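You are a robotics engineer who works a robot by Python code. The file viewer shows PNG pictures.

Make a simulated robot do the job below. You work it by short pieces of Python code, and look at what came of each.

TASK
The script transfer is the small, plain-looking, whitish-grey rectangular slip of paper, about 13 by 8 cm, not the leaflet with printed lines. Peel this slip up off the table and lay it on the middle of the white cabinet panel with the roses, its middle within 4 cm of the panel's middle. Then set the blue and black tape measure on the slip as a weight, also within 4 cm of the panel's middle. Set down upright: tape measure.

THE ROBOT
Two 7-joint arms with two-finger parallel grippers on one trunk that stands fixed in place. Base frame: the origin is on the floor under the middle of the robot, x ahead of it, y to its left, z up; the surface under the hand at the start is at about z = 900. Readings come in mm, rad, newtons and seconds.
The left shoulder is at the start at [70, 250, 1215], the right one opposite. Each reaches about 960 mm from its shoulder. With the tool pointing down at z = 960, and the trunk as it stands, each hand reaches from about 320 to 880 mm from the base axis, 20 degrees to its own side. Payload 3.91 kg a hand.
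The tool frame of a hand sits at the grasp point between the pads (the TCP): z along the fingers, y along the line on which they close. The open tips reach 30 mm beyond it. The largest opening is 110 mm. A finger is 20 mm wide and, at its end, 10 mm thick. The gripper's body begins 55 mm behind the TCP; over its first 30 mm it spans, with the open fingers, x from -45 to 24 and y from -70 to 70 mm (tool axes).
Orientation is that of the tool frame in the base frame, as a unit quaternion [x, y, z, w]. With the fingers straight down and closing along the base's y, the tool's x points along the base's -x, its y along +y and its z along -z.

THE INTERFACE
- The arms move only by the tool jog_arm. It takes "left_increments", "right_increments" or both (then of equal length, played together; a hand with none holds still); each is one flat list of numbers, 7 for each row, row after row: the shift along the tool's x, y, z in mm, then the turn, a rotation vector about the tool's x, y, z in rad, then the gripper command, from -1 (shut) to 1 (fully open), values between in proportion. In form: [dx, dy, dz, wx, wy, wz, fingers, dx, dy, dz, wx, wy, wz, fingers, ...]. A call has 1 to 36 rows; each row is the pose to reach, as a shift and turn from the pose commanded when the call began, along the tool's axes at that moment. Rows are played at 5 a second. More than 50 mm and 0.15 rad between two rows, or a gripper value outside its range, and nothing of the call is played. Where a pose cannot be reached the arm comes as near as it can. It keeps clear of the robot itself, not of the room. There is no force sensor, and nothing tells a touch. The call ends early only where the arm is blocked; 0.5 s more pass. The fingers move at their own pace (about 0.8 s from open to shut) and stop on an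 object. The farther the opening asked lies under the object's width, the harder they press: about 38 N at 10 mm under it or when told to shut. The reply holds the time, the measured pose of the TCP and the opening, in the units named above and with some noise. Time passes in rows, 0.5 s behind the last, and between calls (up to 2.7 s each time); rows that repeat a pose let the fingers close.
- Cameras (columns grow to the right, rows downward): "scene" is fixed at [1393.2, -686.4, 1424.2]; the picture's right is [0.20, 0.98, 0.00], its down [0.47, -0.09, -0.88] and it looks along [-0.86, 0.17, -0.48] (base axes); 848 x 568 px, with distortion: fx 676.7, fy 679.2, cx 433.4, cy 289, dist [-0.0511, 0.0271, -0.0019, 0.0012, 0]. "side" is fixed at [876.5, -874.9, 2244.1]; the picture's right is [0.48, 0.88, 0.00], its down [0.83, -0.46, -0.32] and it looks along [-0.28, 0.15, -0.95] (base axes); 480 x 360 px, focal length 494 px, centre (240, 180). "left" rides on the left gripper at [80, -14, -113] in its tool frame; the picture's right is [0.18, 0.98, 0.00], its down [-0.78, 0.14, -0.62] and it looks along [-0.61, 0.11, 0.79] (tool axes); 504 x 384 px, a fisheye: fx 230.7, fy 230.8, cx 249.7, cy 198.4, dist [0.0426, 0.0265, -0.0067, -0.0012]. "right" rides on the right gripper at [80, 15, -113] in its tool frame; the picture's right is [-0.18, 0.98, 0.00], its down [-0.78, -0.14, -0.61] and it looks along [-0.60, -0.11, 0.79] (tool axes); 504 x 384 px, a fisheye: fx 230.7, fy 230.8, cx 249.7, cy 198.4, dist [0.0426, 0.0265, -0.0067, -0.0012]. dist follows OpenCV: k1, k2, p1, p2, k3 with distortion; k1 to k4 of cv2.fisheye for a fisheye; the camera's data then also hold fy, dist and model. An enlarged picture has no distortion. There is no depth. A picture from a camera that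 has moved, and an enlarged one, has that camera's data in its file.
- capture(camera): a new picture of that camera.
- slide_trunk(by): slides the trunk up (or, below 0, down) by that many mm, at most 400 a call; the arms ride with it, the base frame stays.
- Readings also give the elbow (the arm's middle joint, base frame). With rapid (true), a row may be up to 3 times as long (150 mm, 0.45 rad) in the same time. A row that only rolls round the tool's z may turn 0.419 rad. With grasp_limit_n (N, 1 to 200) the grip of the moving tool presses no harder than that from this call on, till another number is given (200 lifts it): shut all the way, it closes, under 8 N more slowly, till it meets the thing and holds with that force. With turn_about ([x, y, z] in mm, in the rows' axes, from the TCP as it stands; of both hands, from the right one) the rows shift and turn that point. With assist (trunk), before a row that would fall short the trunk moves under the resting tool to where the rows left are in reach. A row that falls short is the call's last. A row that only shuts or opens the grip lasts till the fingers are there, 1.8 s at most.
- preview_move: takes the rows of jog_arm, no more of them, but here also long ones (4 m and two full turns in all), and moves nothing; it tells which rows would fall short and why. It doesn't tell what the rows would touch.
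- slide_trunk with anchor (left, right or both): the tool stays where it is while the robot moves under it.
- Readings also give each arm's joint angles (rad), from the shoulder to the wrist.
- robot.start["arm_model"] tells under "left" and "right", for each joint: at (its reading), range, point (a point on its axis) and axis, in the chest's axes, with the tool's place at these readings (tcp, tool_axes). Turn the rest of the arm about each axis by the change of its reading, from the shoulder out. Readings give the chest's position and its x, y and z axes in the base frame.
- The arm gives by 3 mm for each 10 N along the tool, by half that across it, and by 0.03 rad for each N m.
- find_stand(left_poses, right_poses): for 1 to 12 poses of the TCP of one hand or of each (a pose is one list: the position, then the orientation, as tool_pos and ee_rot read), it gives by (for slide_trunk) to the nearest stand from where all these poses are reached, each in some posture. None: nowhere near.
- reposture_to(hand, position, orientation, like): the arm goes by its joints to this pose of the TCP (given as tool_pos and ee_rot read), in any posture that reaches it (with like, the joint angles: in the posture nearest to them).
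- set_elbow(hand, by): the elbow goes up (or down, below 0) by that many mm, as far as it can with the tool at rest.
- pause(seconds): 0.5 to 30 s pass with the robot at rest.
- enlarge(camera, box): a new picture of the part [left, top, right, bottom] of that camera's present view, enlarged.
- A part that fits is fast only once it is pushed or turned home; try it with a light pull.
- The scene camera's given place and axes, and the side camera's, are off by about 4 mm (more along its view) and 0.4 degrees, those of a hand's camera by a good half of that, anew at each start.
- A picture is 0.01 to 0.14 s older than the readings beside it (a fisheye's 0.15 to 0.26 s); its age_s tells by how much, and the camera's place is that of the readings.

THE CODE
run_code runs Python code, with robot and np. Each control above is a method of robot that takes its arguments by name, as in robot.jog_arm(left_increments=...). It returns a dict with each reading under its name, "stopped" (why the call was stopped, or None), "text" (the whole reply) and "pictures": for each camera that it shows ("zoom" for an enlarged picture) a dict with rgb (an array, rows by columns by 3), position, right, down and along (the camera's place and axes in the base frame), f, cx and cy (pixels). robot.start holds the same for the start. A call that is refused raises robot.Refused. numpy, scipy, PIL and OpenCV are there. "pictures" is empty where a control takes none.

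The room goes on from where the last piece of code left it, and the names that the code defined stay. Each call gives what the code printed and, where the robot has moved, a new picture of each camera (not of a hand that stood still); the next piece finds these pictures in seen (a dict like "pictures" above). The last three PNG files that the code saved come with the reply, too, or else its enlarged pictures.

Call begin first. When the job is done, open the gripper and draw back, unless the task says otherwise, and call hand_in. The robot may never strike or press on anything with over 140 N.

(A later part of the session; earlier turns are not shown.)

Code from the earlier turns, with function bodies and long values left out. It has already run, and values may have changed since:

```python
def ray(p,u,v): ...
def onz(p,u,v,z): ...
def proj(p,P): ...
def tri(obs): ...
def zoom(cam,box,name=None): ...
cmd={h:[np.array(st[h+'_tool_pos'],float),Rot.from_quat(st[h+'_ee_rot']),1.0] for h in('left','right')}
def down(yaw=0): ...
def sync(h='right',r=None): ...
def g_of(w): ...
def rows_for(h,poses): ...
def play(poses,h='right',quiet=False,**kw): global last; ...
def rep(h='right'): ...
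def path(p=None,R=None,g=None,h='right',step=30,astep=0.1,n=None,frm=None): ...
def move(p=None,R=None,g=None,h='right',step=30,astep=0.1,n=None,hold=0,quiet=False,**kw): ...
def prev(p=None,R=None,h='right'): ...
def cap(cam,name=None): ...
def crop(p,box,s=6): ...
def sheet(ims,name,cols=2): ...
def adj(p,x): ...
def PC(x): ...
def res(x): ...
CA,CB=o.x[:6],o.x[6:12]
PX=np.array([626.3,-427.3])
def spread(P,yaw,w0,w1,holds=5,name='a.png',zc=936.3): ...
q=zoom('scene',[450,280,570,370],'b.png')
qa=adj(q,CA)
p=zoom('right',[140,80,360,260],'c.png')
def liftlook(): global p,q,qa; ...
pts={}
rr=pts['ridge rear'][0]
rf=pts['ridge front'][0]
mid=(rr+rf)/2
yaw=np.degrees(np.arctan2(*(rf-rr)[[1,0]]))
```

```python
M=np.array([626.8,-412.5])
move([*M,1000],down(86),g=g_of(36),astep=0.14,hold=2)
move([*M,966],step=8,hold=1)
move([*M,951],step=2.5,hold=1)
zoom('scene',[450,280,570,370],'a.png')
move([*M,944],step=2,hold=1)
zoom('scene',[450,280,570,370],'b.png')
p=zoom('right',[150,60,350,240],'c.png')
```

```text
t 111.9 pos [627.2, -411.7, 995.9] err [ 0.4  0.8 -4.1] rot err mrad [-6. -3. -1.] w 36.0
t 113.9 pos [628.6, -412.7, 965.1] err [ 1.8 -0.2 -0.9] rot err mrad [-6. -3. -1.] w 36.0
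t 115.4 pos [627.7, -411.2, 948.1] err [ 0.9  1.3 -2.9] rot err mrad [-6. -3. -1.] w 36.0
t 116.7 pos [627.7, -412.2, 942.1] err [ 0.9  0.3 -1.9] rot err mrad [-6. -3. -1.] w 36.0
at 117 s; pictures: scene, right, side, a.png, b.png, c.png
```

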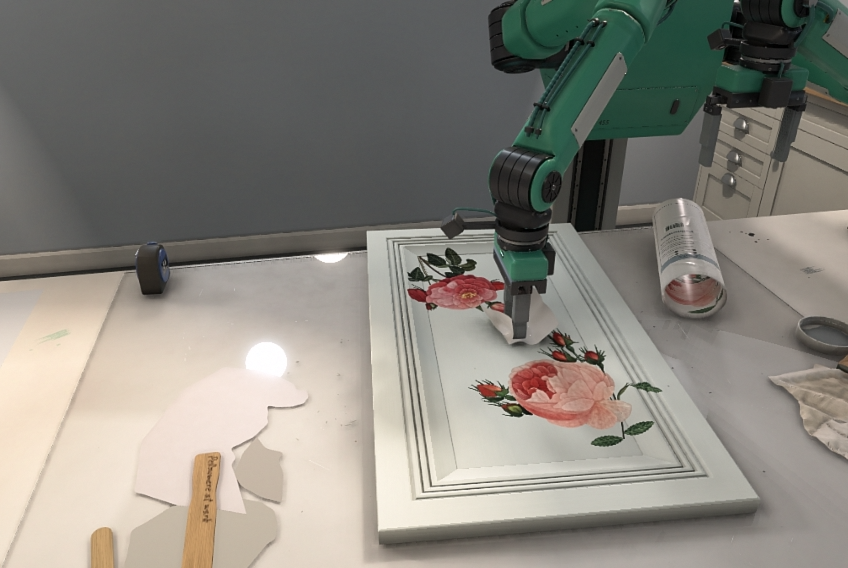

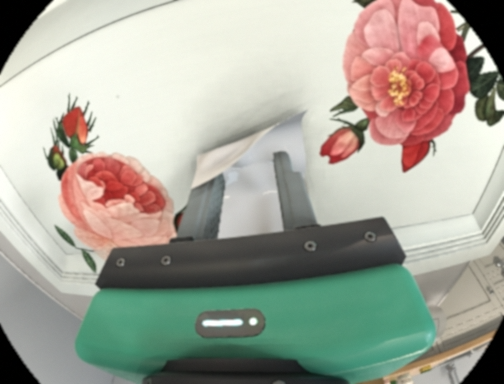

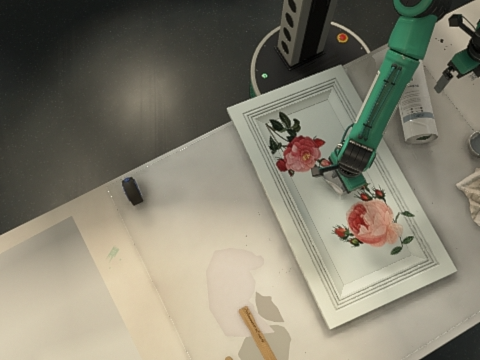

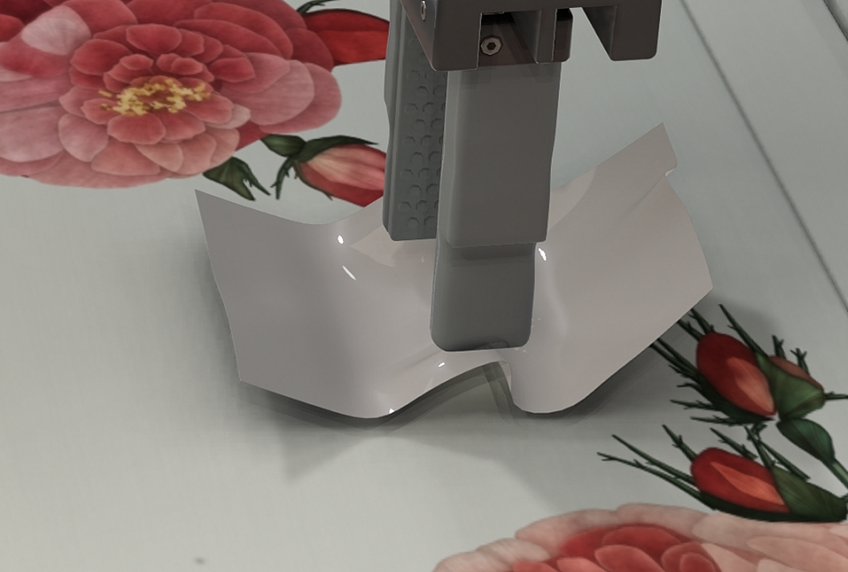

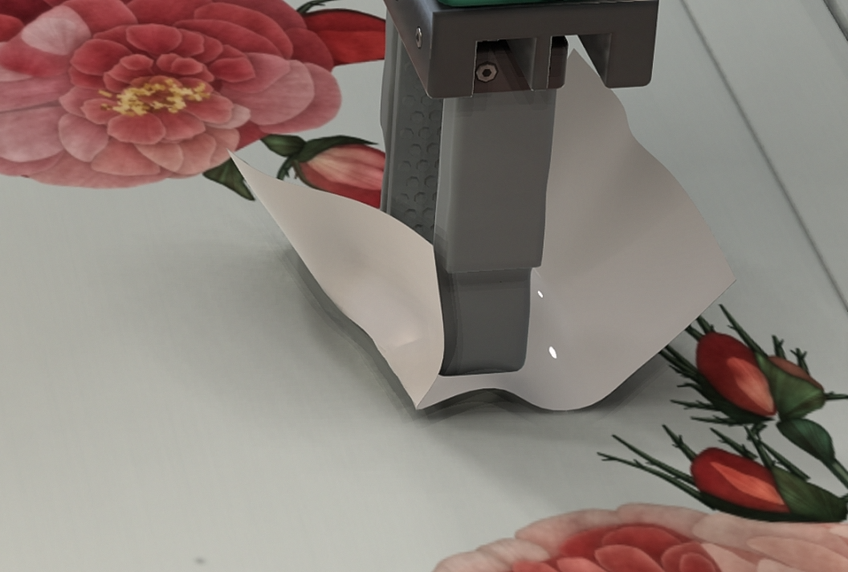

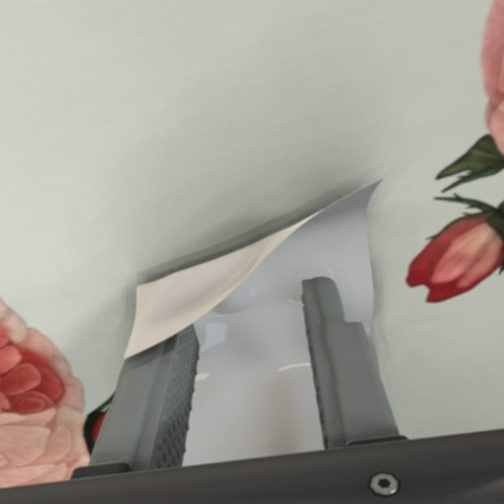

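```python
robot.pause(seconds=1)
zoom('scene',[450,275,570,365],'a.png')
move([*M,939],step=1.5,hold=1)
move([*M,936],step=1.5,hold=3)
zoom('scene',[450,275,570,365],'b.png')
p=zoom('right',[150,60,350,240],'c.png')
```

```text
t 118.9 pos [627.5, -411.7, 938.5] err [ 0.7  0.8 -0.5] rot err mrad [-6. -3. -1.] w 36.0
t 120.1 pos [627.4, -411.6, 938.3] err [0.6 0.9 2.3] rot err mrad [-6. -3. -1.] w 36.0
at 120 s; pictures: scene, right, side, a.png, b.png, c.png
```

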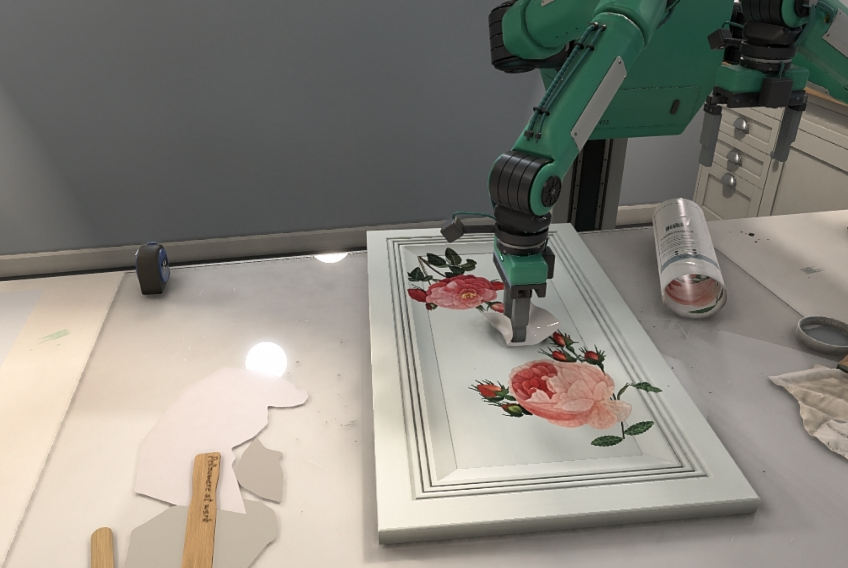

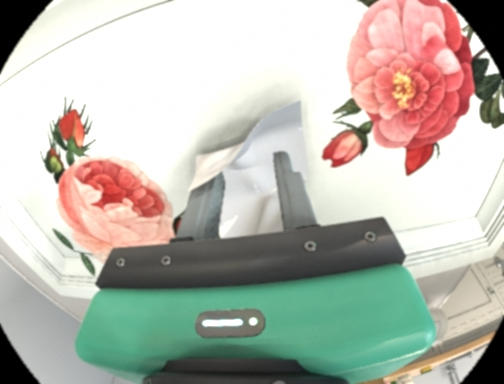

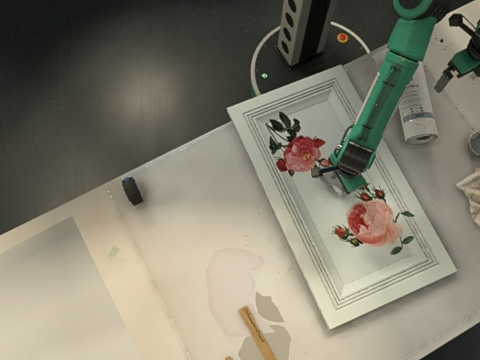

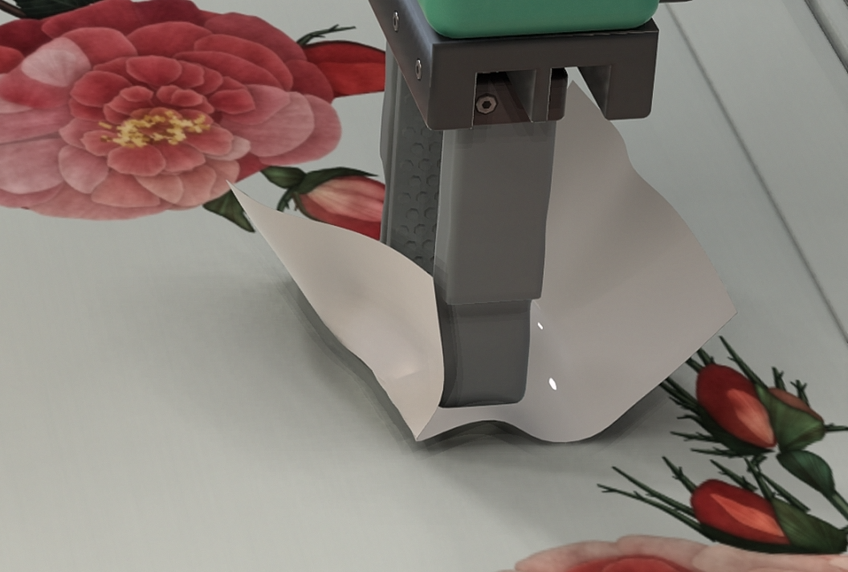

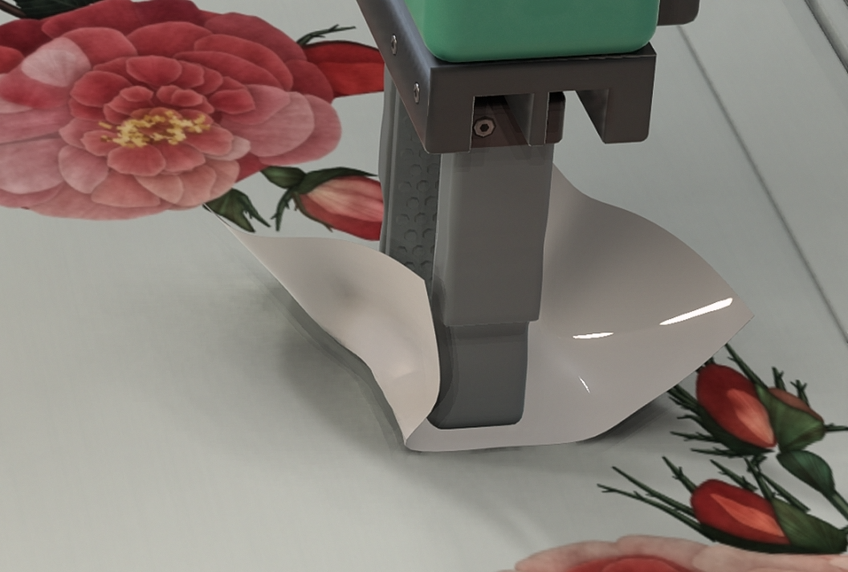

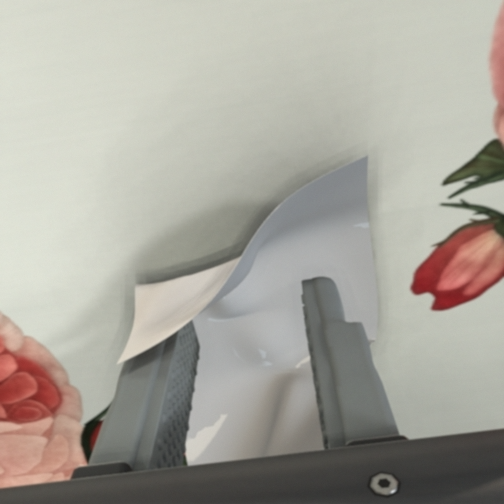

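```python
move([*M,965],step=2.5,hold=0,quiet=True)
move([*M,1010],step=8,hold=1,quiet=True)
zoom('scene',[450,280,570,370],'a.png')
move([*PX,1010],down(-5),g=g_of(80),step=10,astep=0.14,hold=0,quiet=True)
move([*PX,1000],down(-5),hold=3)
q=zoom('scene',[450,280,570,370],'b.png');qa=adj(q,CA)
p=zoom('right',[160,60,340,200],'c.png')
```

```text
t 128.5 pos [627.0, -426.8, 996.4] err [ 0.7  0.5 -3.6] rot err mrad [-2. -2.  1.] w 80.0
at 129 s; pictures: scene, right, side, a.png, b.png, c.png
```

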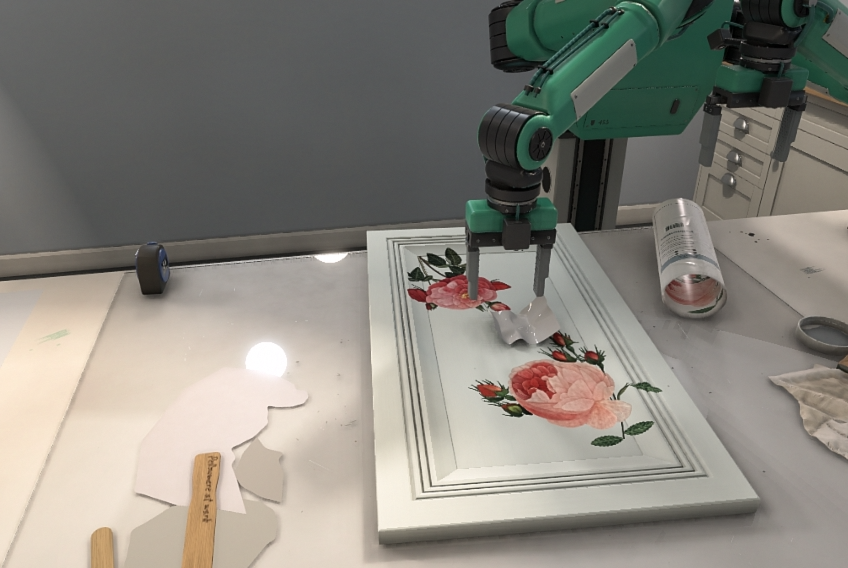

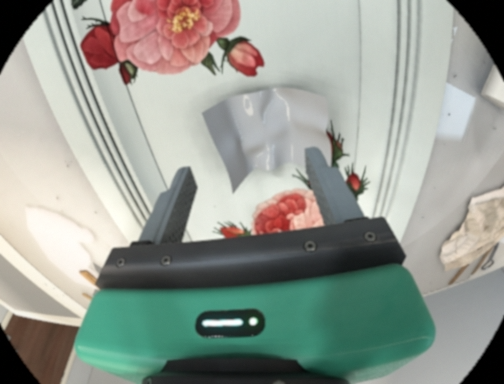

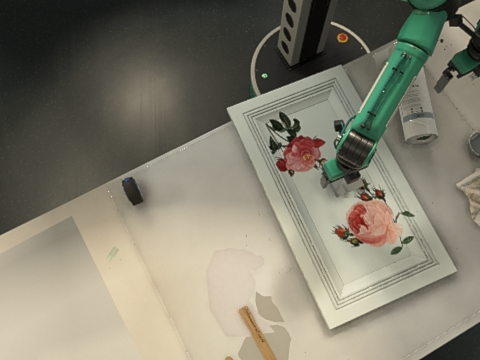

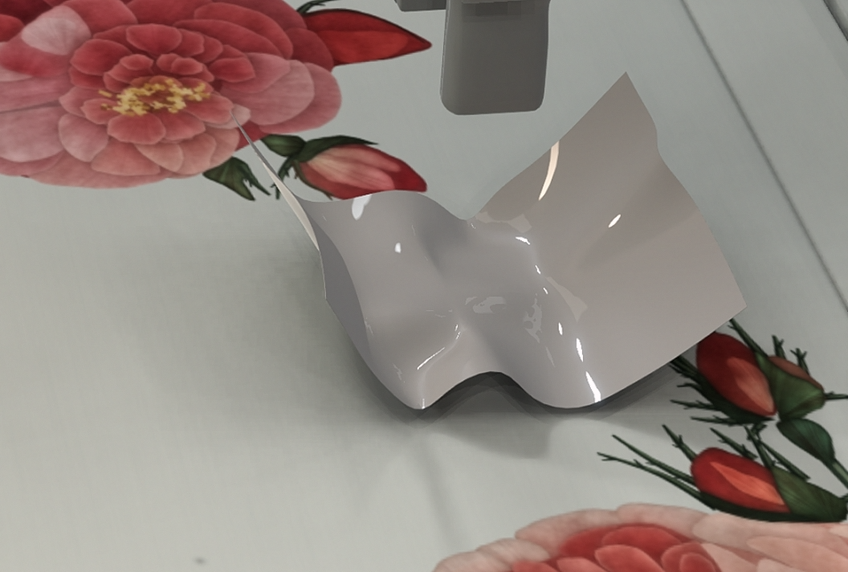

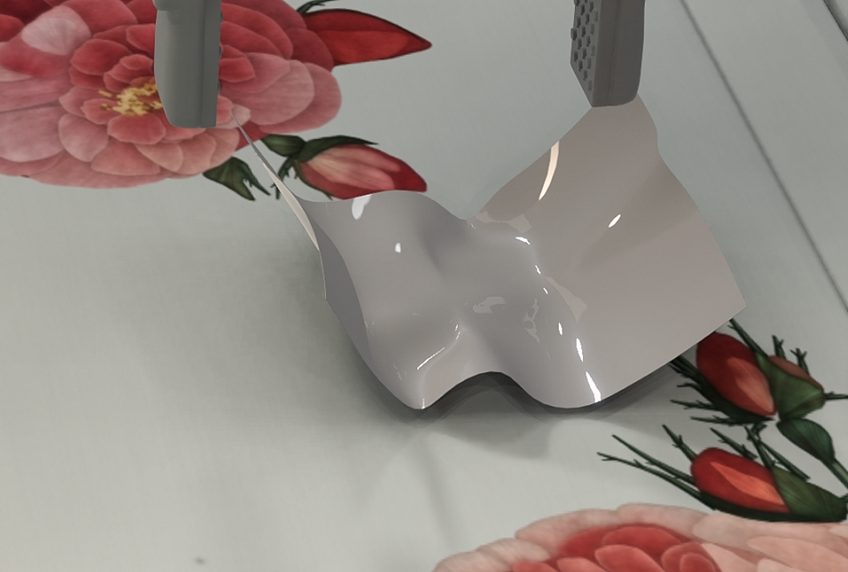

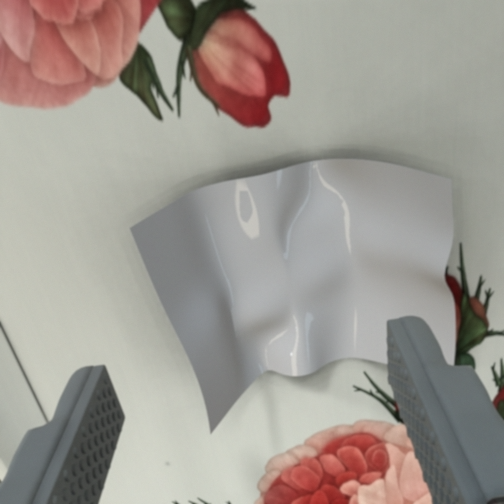

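```python
q1=adj(q,CA)
for nm,a,b in [('rear-right',(131,229),(233,112)),('rear-left',(452,179),(626,72)),('front-left',(456,360),(745,306)),('front-right',(211,433),(326,297)),('ridge front',(298,376),(492,372)),('valley front right',(265,371),(421,408)),('valley front left',(352,358),(580,407)),('valley rear left',(315,160),(468,219)),('valley rear right',(200,189),(320,203))]:
    print(nm,tri([(p,*a),(q1,*b)]))
```

```text
rear-right (array([ 586.3, -453. ,  941.4]), [0.2, 0.2])
rear-left (array([ 595.3, -363. ,  946.7]), [0.7, 0.7])
front-left (array([ 665.4, -359.4,  927.5]), [0.8, 0.8])
front-right (array([ 664.9, -453.6,  941.1]), [0.1, 0.1])
ridge front (array([ 663.9, -416.7,  916.9]), [1.0, 1.0])
valley front right (array([ 662.6, -430.8,  908.8]), [0.3, 0.3])
valley front left (array([ 666.7, -395.5,  907. ]), [0.6, 0.6])
valley rear left (array([ 589.3, -396. ,  908.2]), [0.6, 0.6])
valley rear right (array([ 586.9, -432.7,  915.6]), [1.1, 1.1])
at 129 s; pictures: none, as the robot has not moved
```

```python
M=np.array([626.3,-413.5])
move([*M,1000],down(-3),g=g_of(12),n=3,hold=3,quiet=True)
move([*M,952],step=8,quiet=True)
move([*M,935.5],step=2,hold=1)
zoom('scene',[450,275,580,370],'a.png')
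move(g=g_of(40),n=10,hold=1)
zoom('scene',[450,275,580,370],'b.png')
move(g=g_of(64),n=8,hold=1)
zoom('scene',[450,275,580,370],'c.png')
```

```text
t 133.7 pos [628.2, -412.2, 936.7] err [1.9 1.3 1.2] rot err mrad [-2.  0.  2.] w 11.7
t 136.9 pos [628.1, -413.1, 937.1] err [1.8 0.4 1.6] rot err mrad [-2. -6.  2.] w 39.0
t 138.9 pos [628.1, -413.6, 937.1] err [ 1.8 -0.1  1.6] rot err mrad [-0. -6.  2.] w 63.4
at 139 s; pictures: scene, right, side, a.png, b.png, c.png
```

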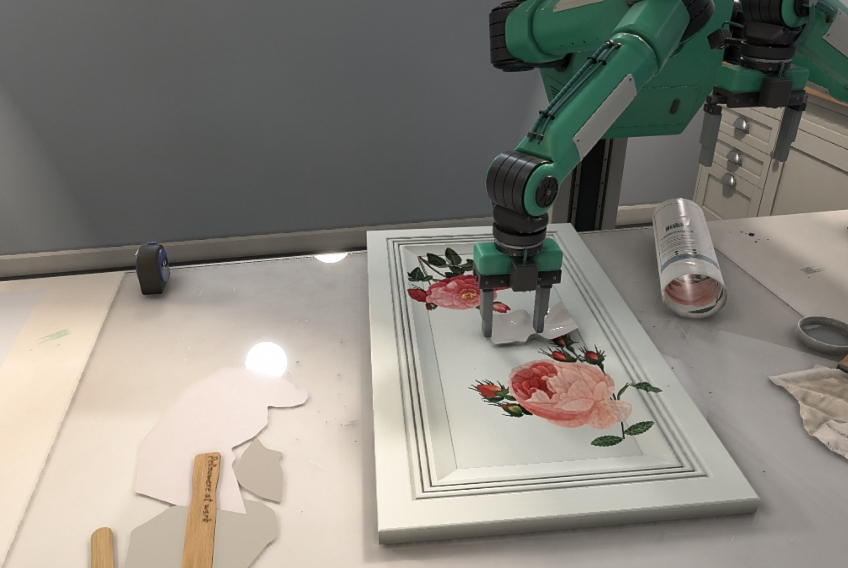

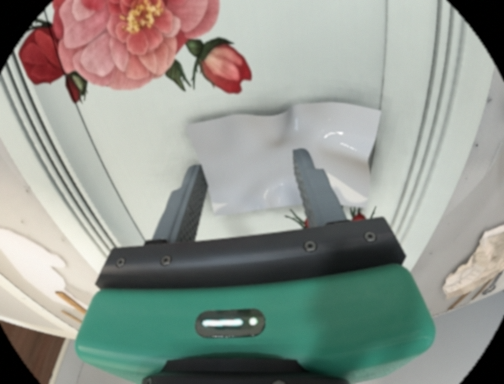

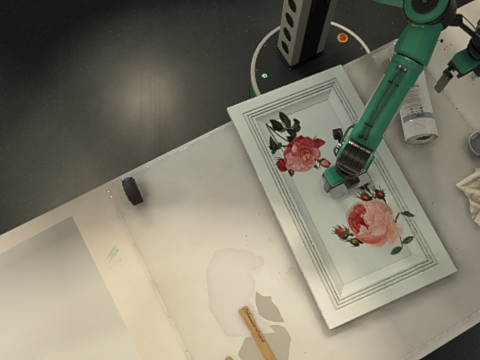

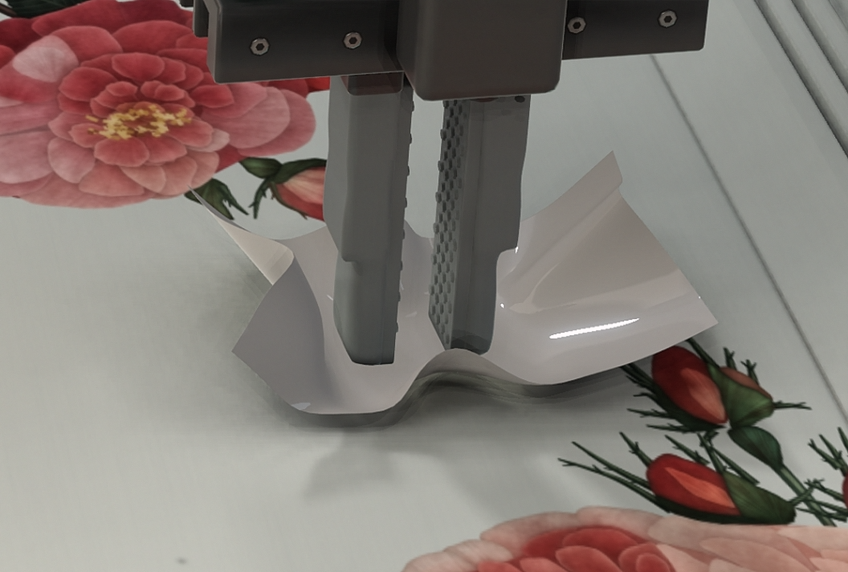

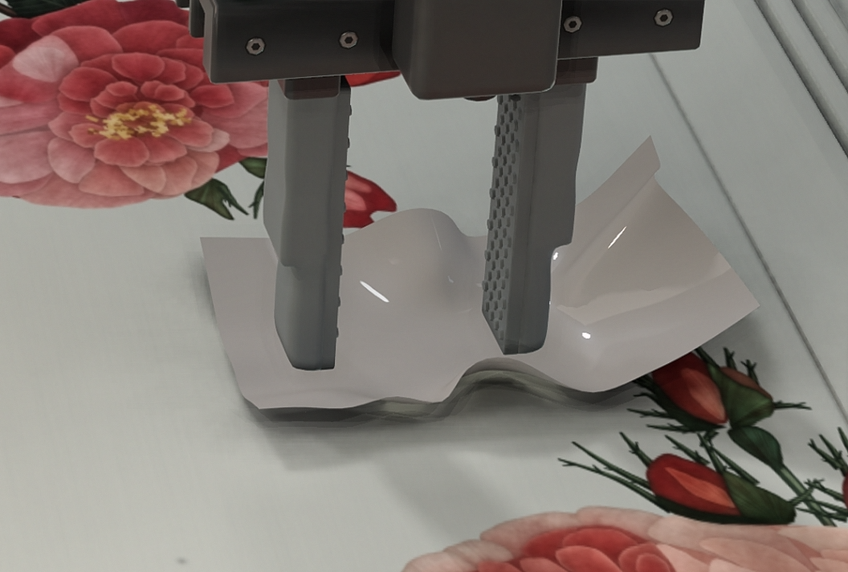

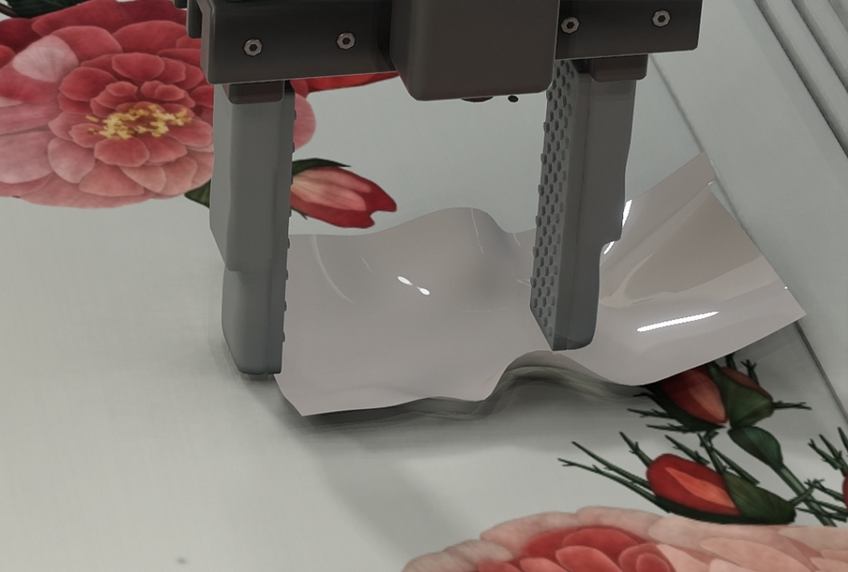

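```python
def liftlook():
    global p,q,qa
    P=cmd['right'][0][:2].copy()
    move([*P,950],step=2.5,hold=0,quiet=True)
    move([*P,1000],step=10,hold=0,quiet=True)
    move([*PX,1010],down(-5),g=g_of(100),step=10,astep=0.12,n=None,hold=4)
    q=zoom('scene',[450,275,600,375],'b.png');qa=adj(q,CA)
    p=zoom('right',[170,40,370,200],'c.png')
liftlook()
```

```text
t 143.2 pos [627.4, -427.7, 1006.5] err [ 1.1 -0.4 -3.5] rot err mrad [0. 0. 5.] w 100.1
at 143 s; pictures: scene, right, side, b.png, c.png
```

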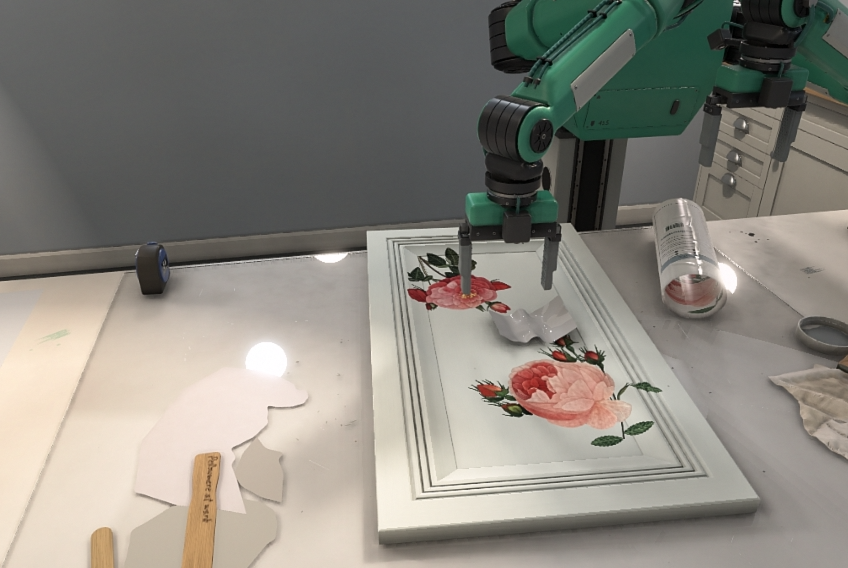

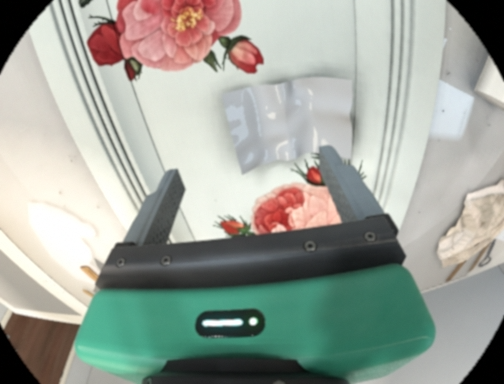

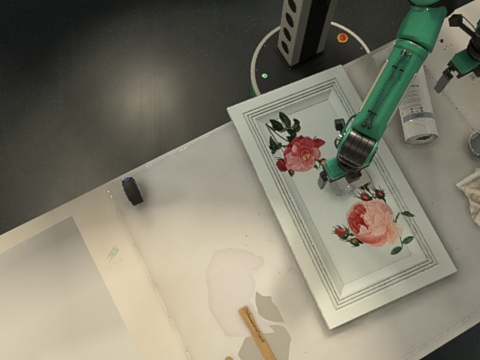

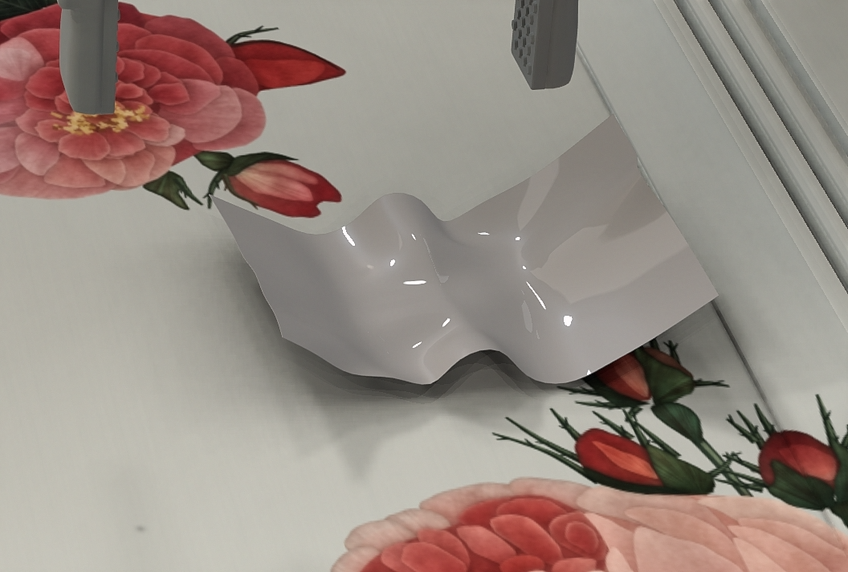

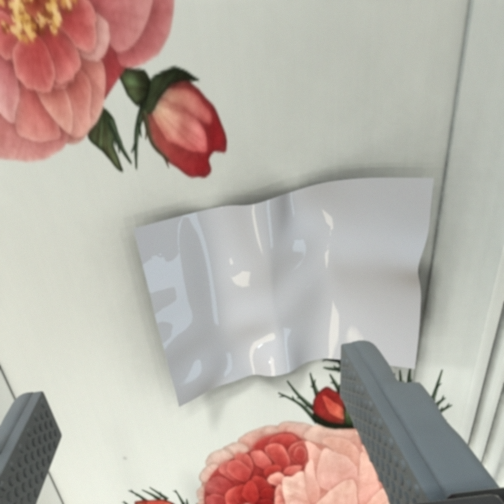

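```python
for nm,a,b in [('rear-right',(135,228),(213,196)),('rear-left',(433,178),(610,116)),('front-left',(416,368),(718,296)),('front-right',(179,405),(282,337)),('ridge front',(275,377),(490,351)),('valley front right',(252,375),(428,383)),('valley front left',(325,359),(555,383)),('valley rear left',(298,189),(448,220)),('valley rear right',(210,208),(325,234)),('ridge rear',(258,203),(395,193))]:
    print(nm,tri([(p,*a),(qa,*b)]))
```

```text
rear-right (array([ 584.1, -439.6,  919.4]), [0.4, 0.4])
rear-left (array([ 592.1, -334.8,  936.5]), [2.1, 2.1])
front-left (array([ 669.8, -336. ,  929.9]), [1.9, 1.9])
front-right (array([ 663.1, -444.4,  927. ]), [0.8, 0.8])
ridge front (array([ 665.8, -394.7,  918.1]), [1.2, 1.2])
valley front right (array([ 665.3, -407.4,  910.5]), [0.9, 0.9])
valley front left (array([ 666.7, -372.9,  907.6]), [3.3, 3.3])
valley rear left (array([ 589.1, -375.3,  907.7]), [2.1, 2.1])
valley rear right (array([ 587.3, -409.6,  906.2]), [0.6, 0.6])
ridge rear (array([ 588.3, -391.3,  917.1]), [1.0, 1.0])
at 143 s; pictures: none, as the robot has not moved
```

```python
def yv(yaw): a=np.radians(yaw);return np.array([-np.sin(a),np.cos(a)])
M=np.array([626.5,-391.5])
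move([*M,1000],down(-2),g=g_of(22),n=4,hold=3,quiet=True)
move([*M,952],step=8,quiet=True)
move([*M,937],step=2,hold=1)
zoom('scene',[450,275,600,375],'a.png')
M2=np.array([627.3,-426.5])
move([*M2,937],down(-4),step=3,hold=1)
zoom('scene',[440,275,590,375],'b.png')
move([*M2,935.5],hold=0,quiet=True)
move([*(M2+yv(-4)*15),935.5],g=g_of(52),n=10,hold=2)
zoom('scene',[440,275,590,375],'c.png')
```

```text
t 148.2 pos [627.9, -390.8, 937.1] err [1.4 0.7 0.1] rot err mrad [-2. -2.  1.] w 21.8
t 150.9 pos [628.6, -423.7, 936.9] err [ 1.3  2.8 -0.1] rot err mrad [-0. -4.  6.] w 21.8
t 153.8 pos [629.0, -413.3, 936.0] err [ 0.7 -1.8  0.5] rot err mrad [-0. -6. -2.] w 51.3
at 154 s; pictures: scene, right, side, a.png, b.png, c.png
```

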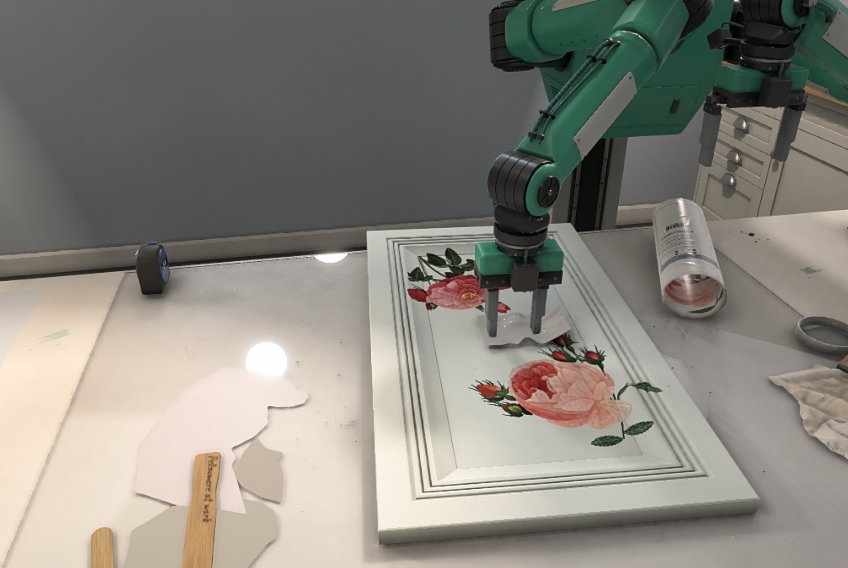

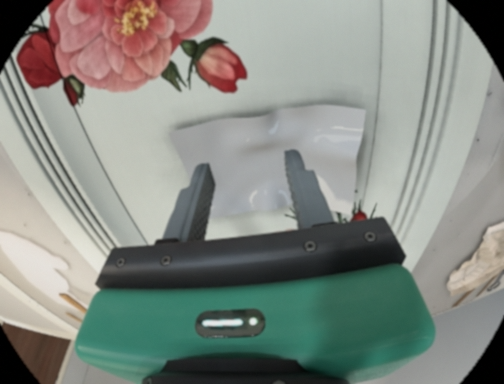

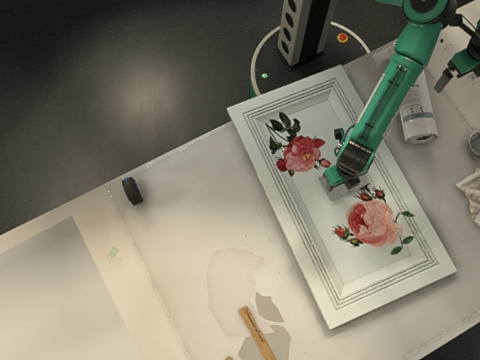

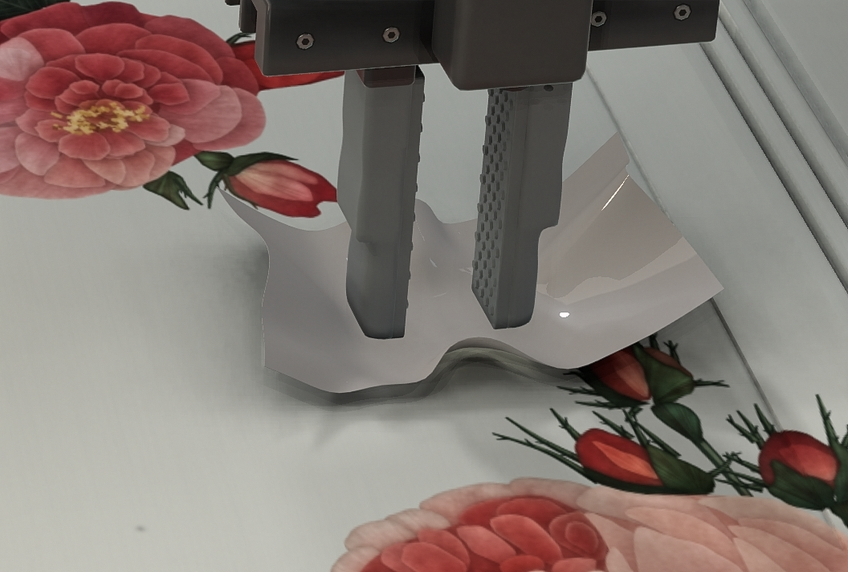

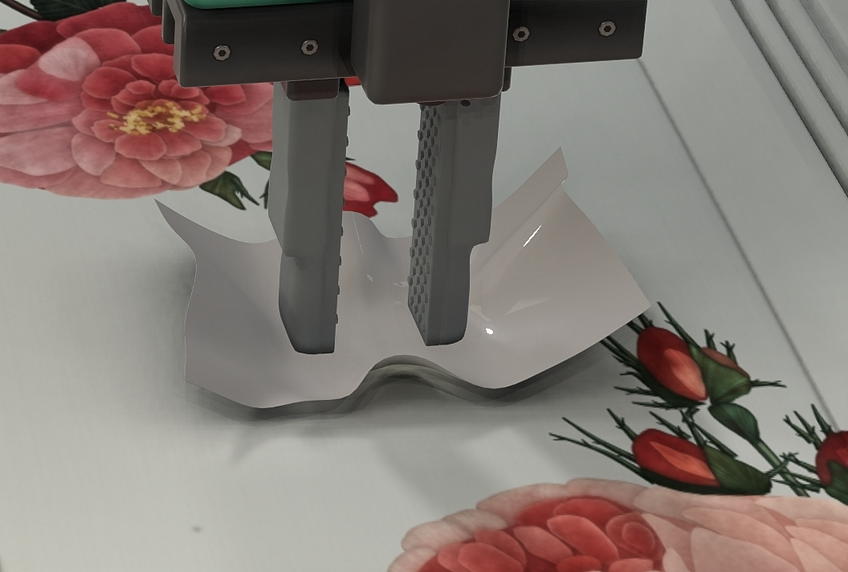

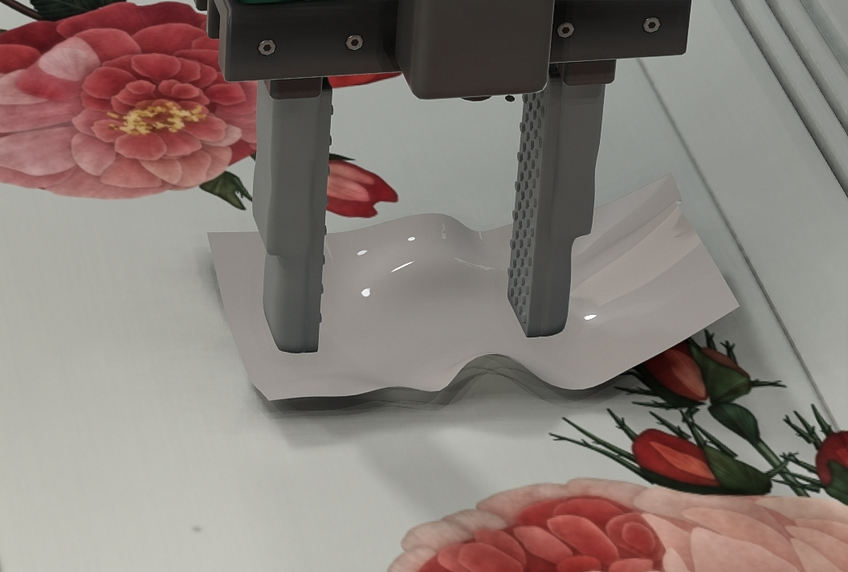

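```python
liftlook()
```

```text
t 158.1 pos [628.1, -428.2, 1007.3] err [ 1.8 -0.9 -2.7] rot err mrad [-0. -2.  1.] w 99.5
at 158 s; pictures: scene, right, side, b.png, c.png
```

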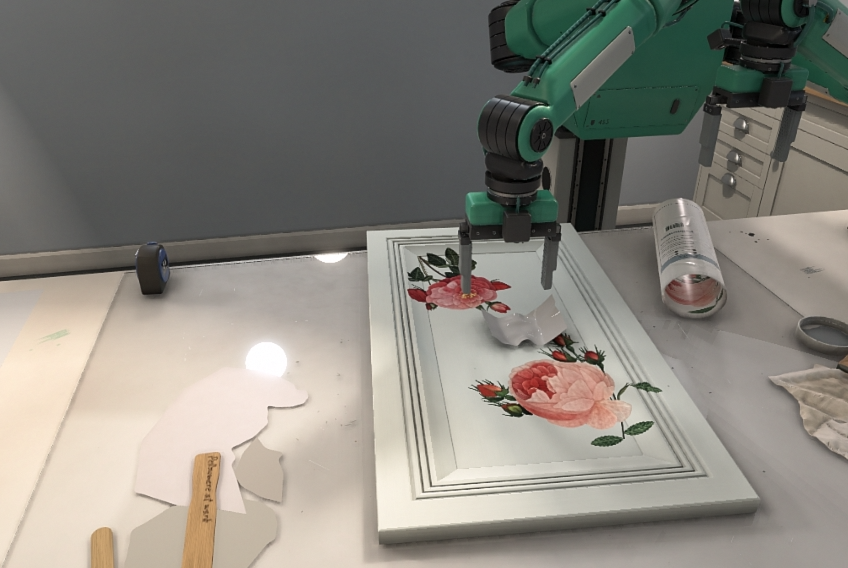

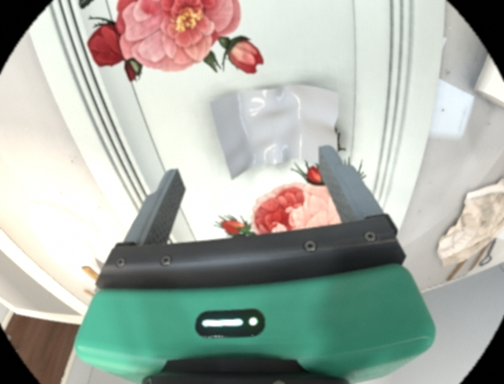

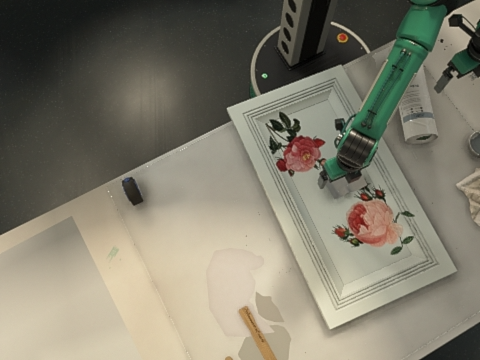

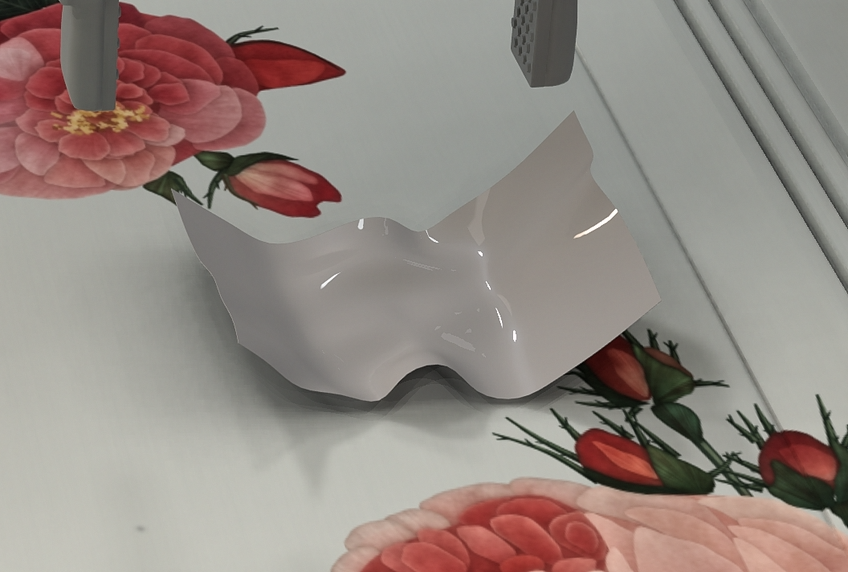

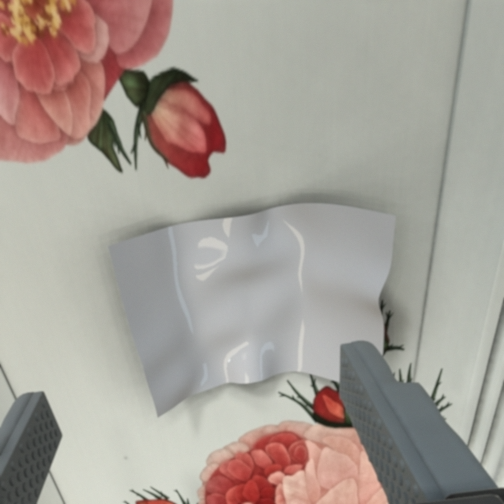

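```python
cs=[]
for nm,a,b in [('rear-right',(111,245),(172,190)),('rear-left',(396,215),(575,110)),('front-left',(386,388),(661,299)),('front-right',(158,416),(238,343)),('ridge front',(243,383),(432,365)),('valley front left',(300,372),(512,399)),('valley rear left',(283,205),(424,232)),('valley rear right',(170,226),(280,243))]:
    t=tri([(p,*a),(qa,*b)]);cs.append(t[0]);print(nm,t)
M=np.mean(cs[:4],0)[:2];print(M)
move([*M,1000],down(-5),g=g_of(62),n=4,hold=3,quiet=True)
move([*M,962],step=8,quiet=True)
move([*M,944],g=g_of(72),step=2,hold=1)
zoom('scene',[440,275,590,375],'a.png')
move([*M,936.5],g=g_of(76),step=2,hold=1)
move(g=g_of(82),n=2,hold=2)
zoom('scene',[440,275,590,375],'b.png')
p=zoom('right',[130,70,390,250],'c.png')
```

```text
rear-right (array([ 586.2, -450.5,  923.5]), [1.1, 1.1])
rear-left (array([ 598.9, -348.2,  943.1]), [1.2, 1.2])
front-left (array([ 673.6, -351.6,  933.6]), [2.7, 2.7])
front-right (array([ 665.2, -455.9,  928.1]), [0.8, 0.8])
ridge front (array([ 665.8, -409.9,  916.2]), [1.9, 1.9])
valley front left (array([ 670.7, -385.7,  907. ]), [2.9, 2.9])
valley rear left (array([ 592.9, -382.5,  907.2]), [2.7, 2.7])
valley rear right (array([ 589.8, -425. ,  907.1]), [1.8, 1.8])
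[ 631.  -401.6]
t 164.5 pos [630.7, -401.7, 941.6] err [-0.3 -0.1 -2.4] rot err mrad [-4. -2. -1.] w 72.1
t 166.1 pos [630.8, -401.7, 936.4] err [-0.2 -0.1 -0.1] rot err mrad [-2.  0.  1.] w 75.9
t 167.1 pos [631.0, -401.9, 936.4] err [ 0.  -0.3 -0.1] rot err mrad [0. 0. 3.] w 81.6
at 167 s; pictures: scene, right, side, a.png, b.png, c.png
```

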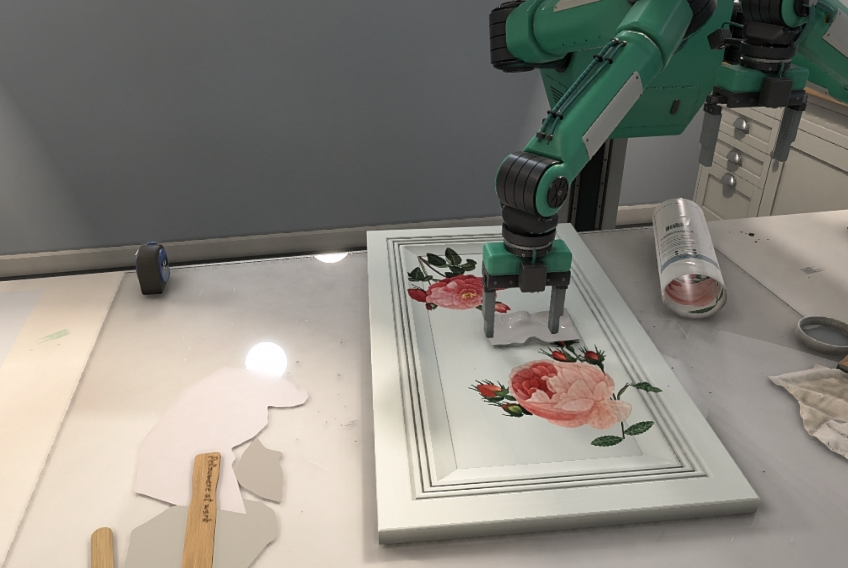

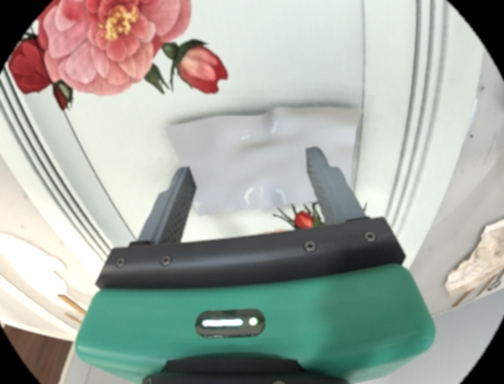

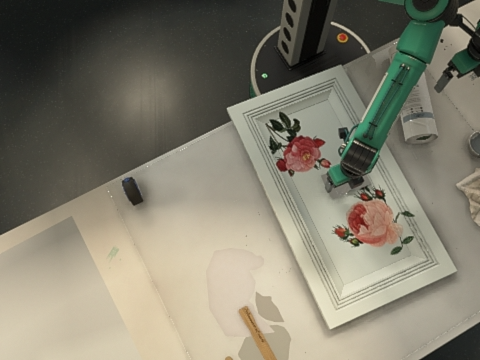

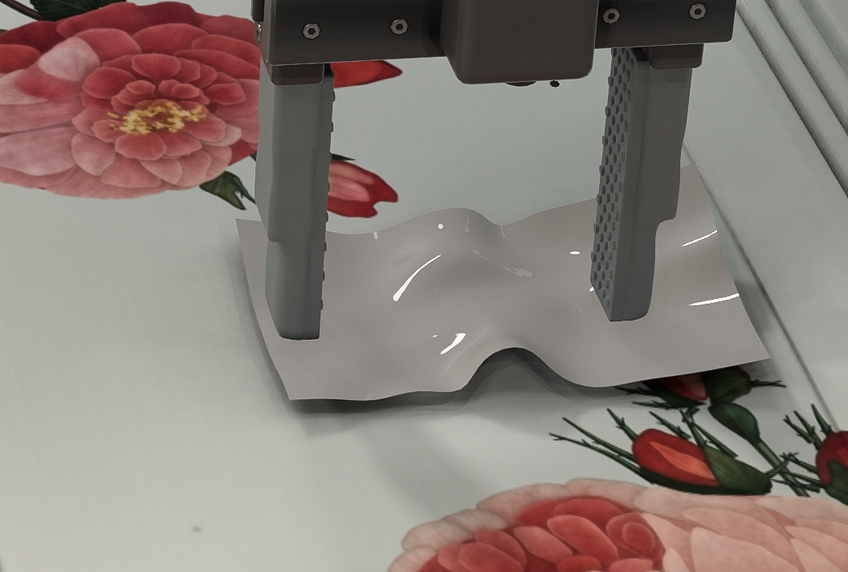

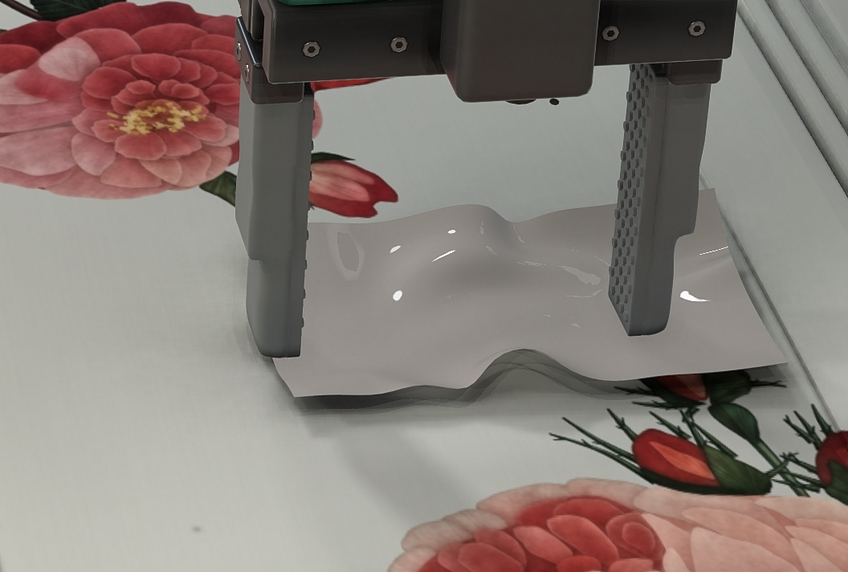

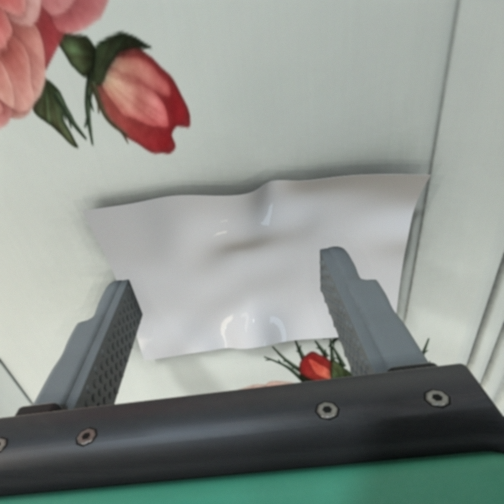

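```python
move([*M,937.3],hold=0,quiet=True)
M2=M+np.array([-4.5,-37])
move([*M2,937.3],step=3,hold=2)
zoom('scene',[440,275,590,375],'a.png')
def liftlook():
    global p,q,qa
    P=cmd['right'][0][:2].copy()
    move([*P,965],step=2.5,hold=0,quiet=True)
    move([*P,1000],step=10,hold=0,quiet=True)
    move([*PX,1010],down(-5),g=g_of(100),step=10,astep=0.12,n=None,hold=4)
    q=zoom('scene',[440,275,590,375],'b.png');qa=adj(q,CA)
    p=zoom('right',[150,40,350,200],'c.png')
liftlook()
```

```text
t 170.5 pos [627.2, -438.6, 936.7] err [ 0.7 -0.  -0.6] rot err mrad [-2.  0.  1.] w 81.3
t 175.7 pos [626.3, -426.7, 1007.2] err [ 0.   0.6 -2.8] rot err mrad [0. 2. 1.] w 100.1
at 176 s; pictures: scene, right, side, a.png, b.png, c.png
```

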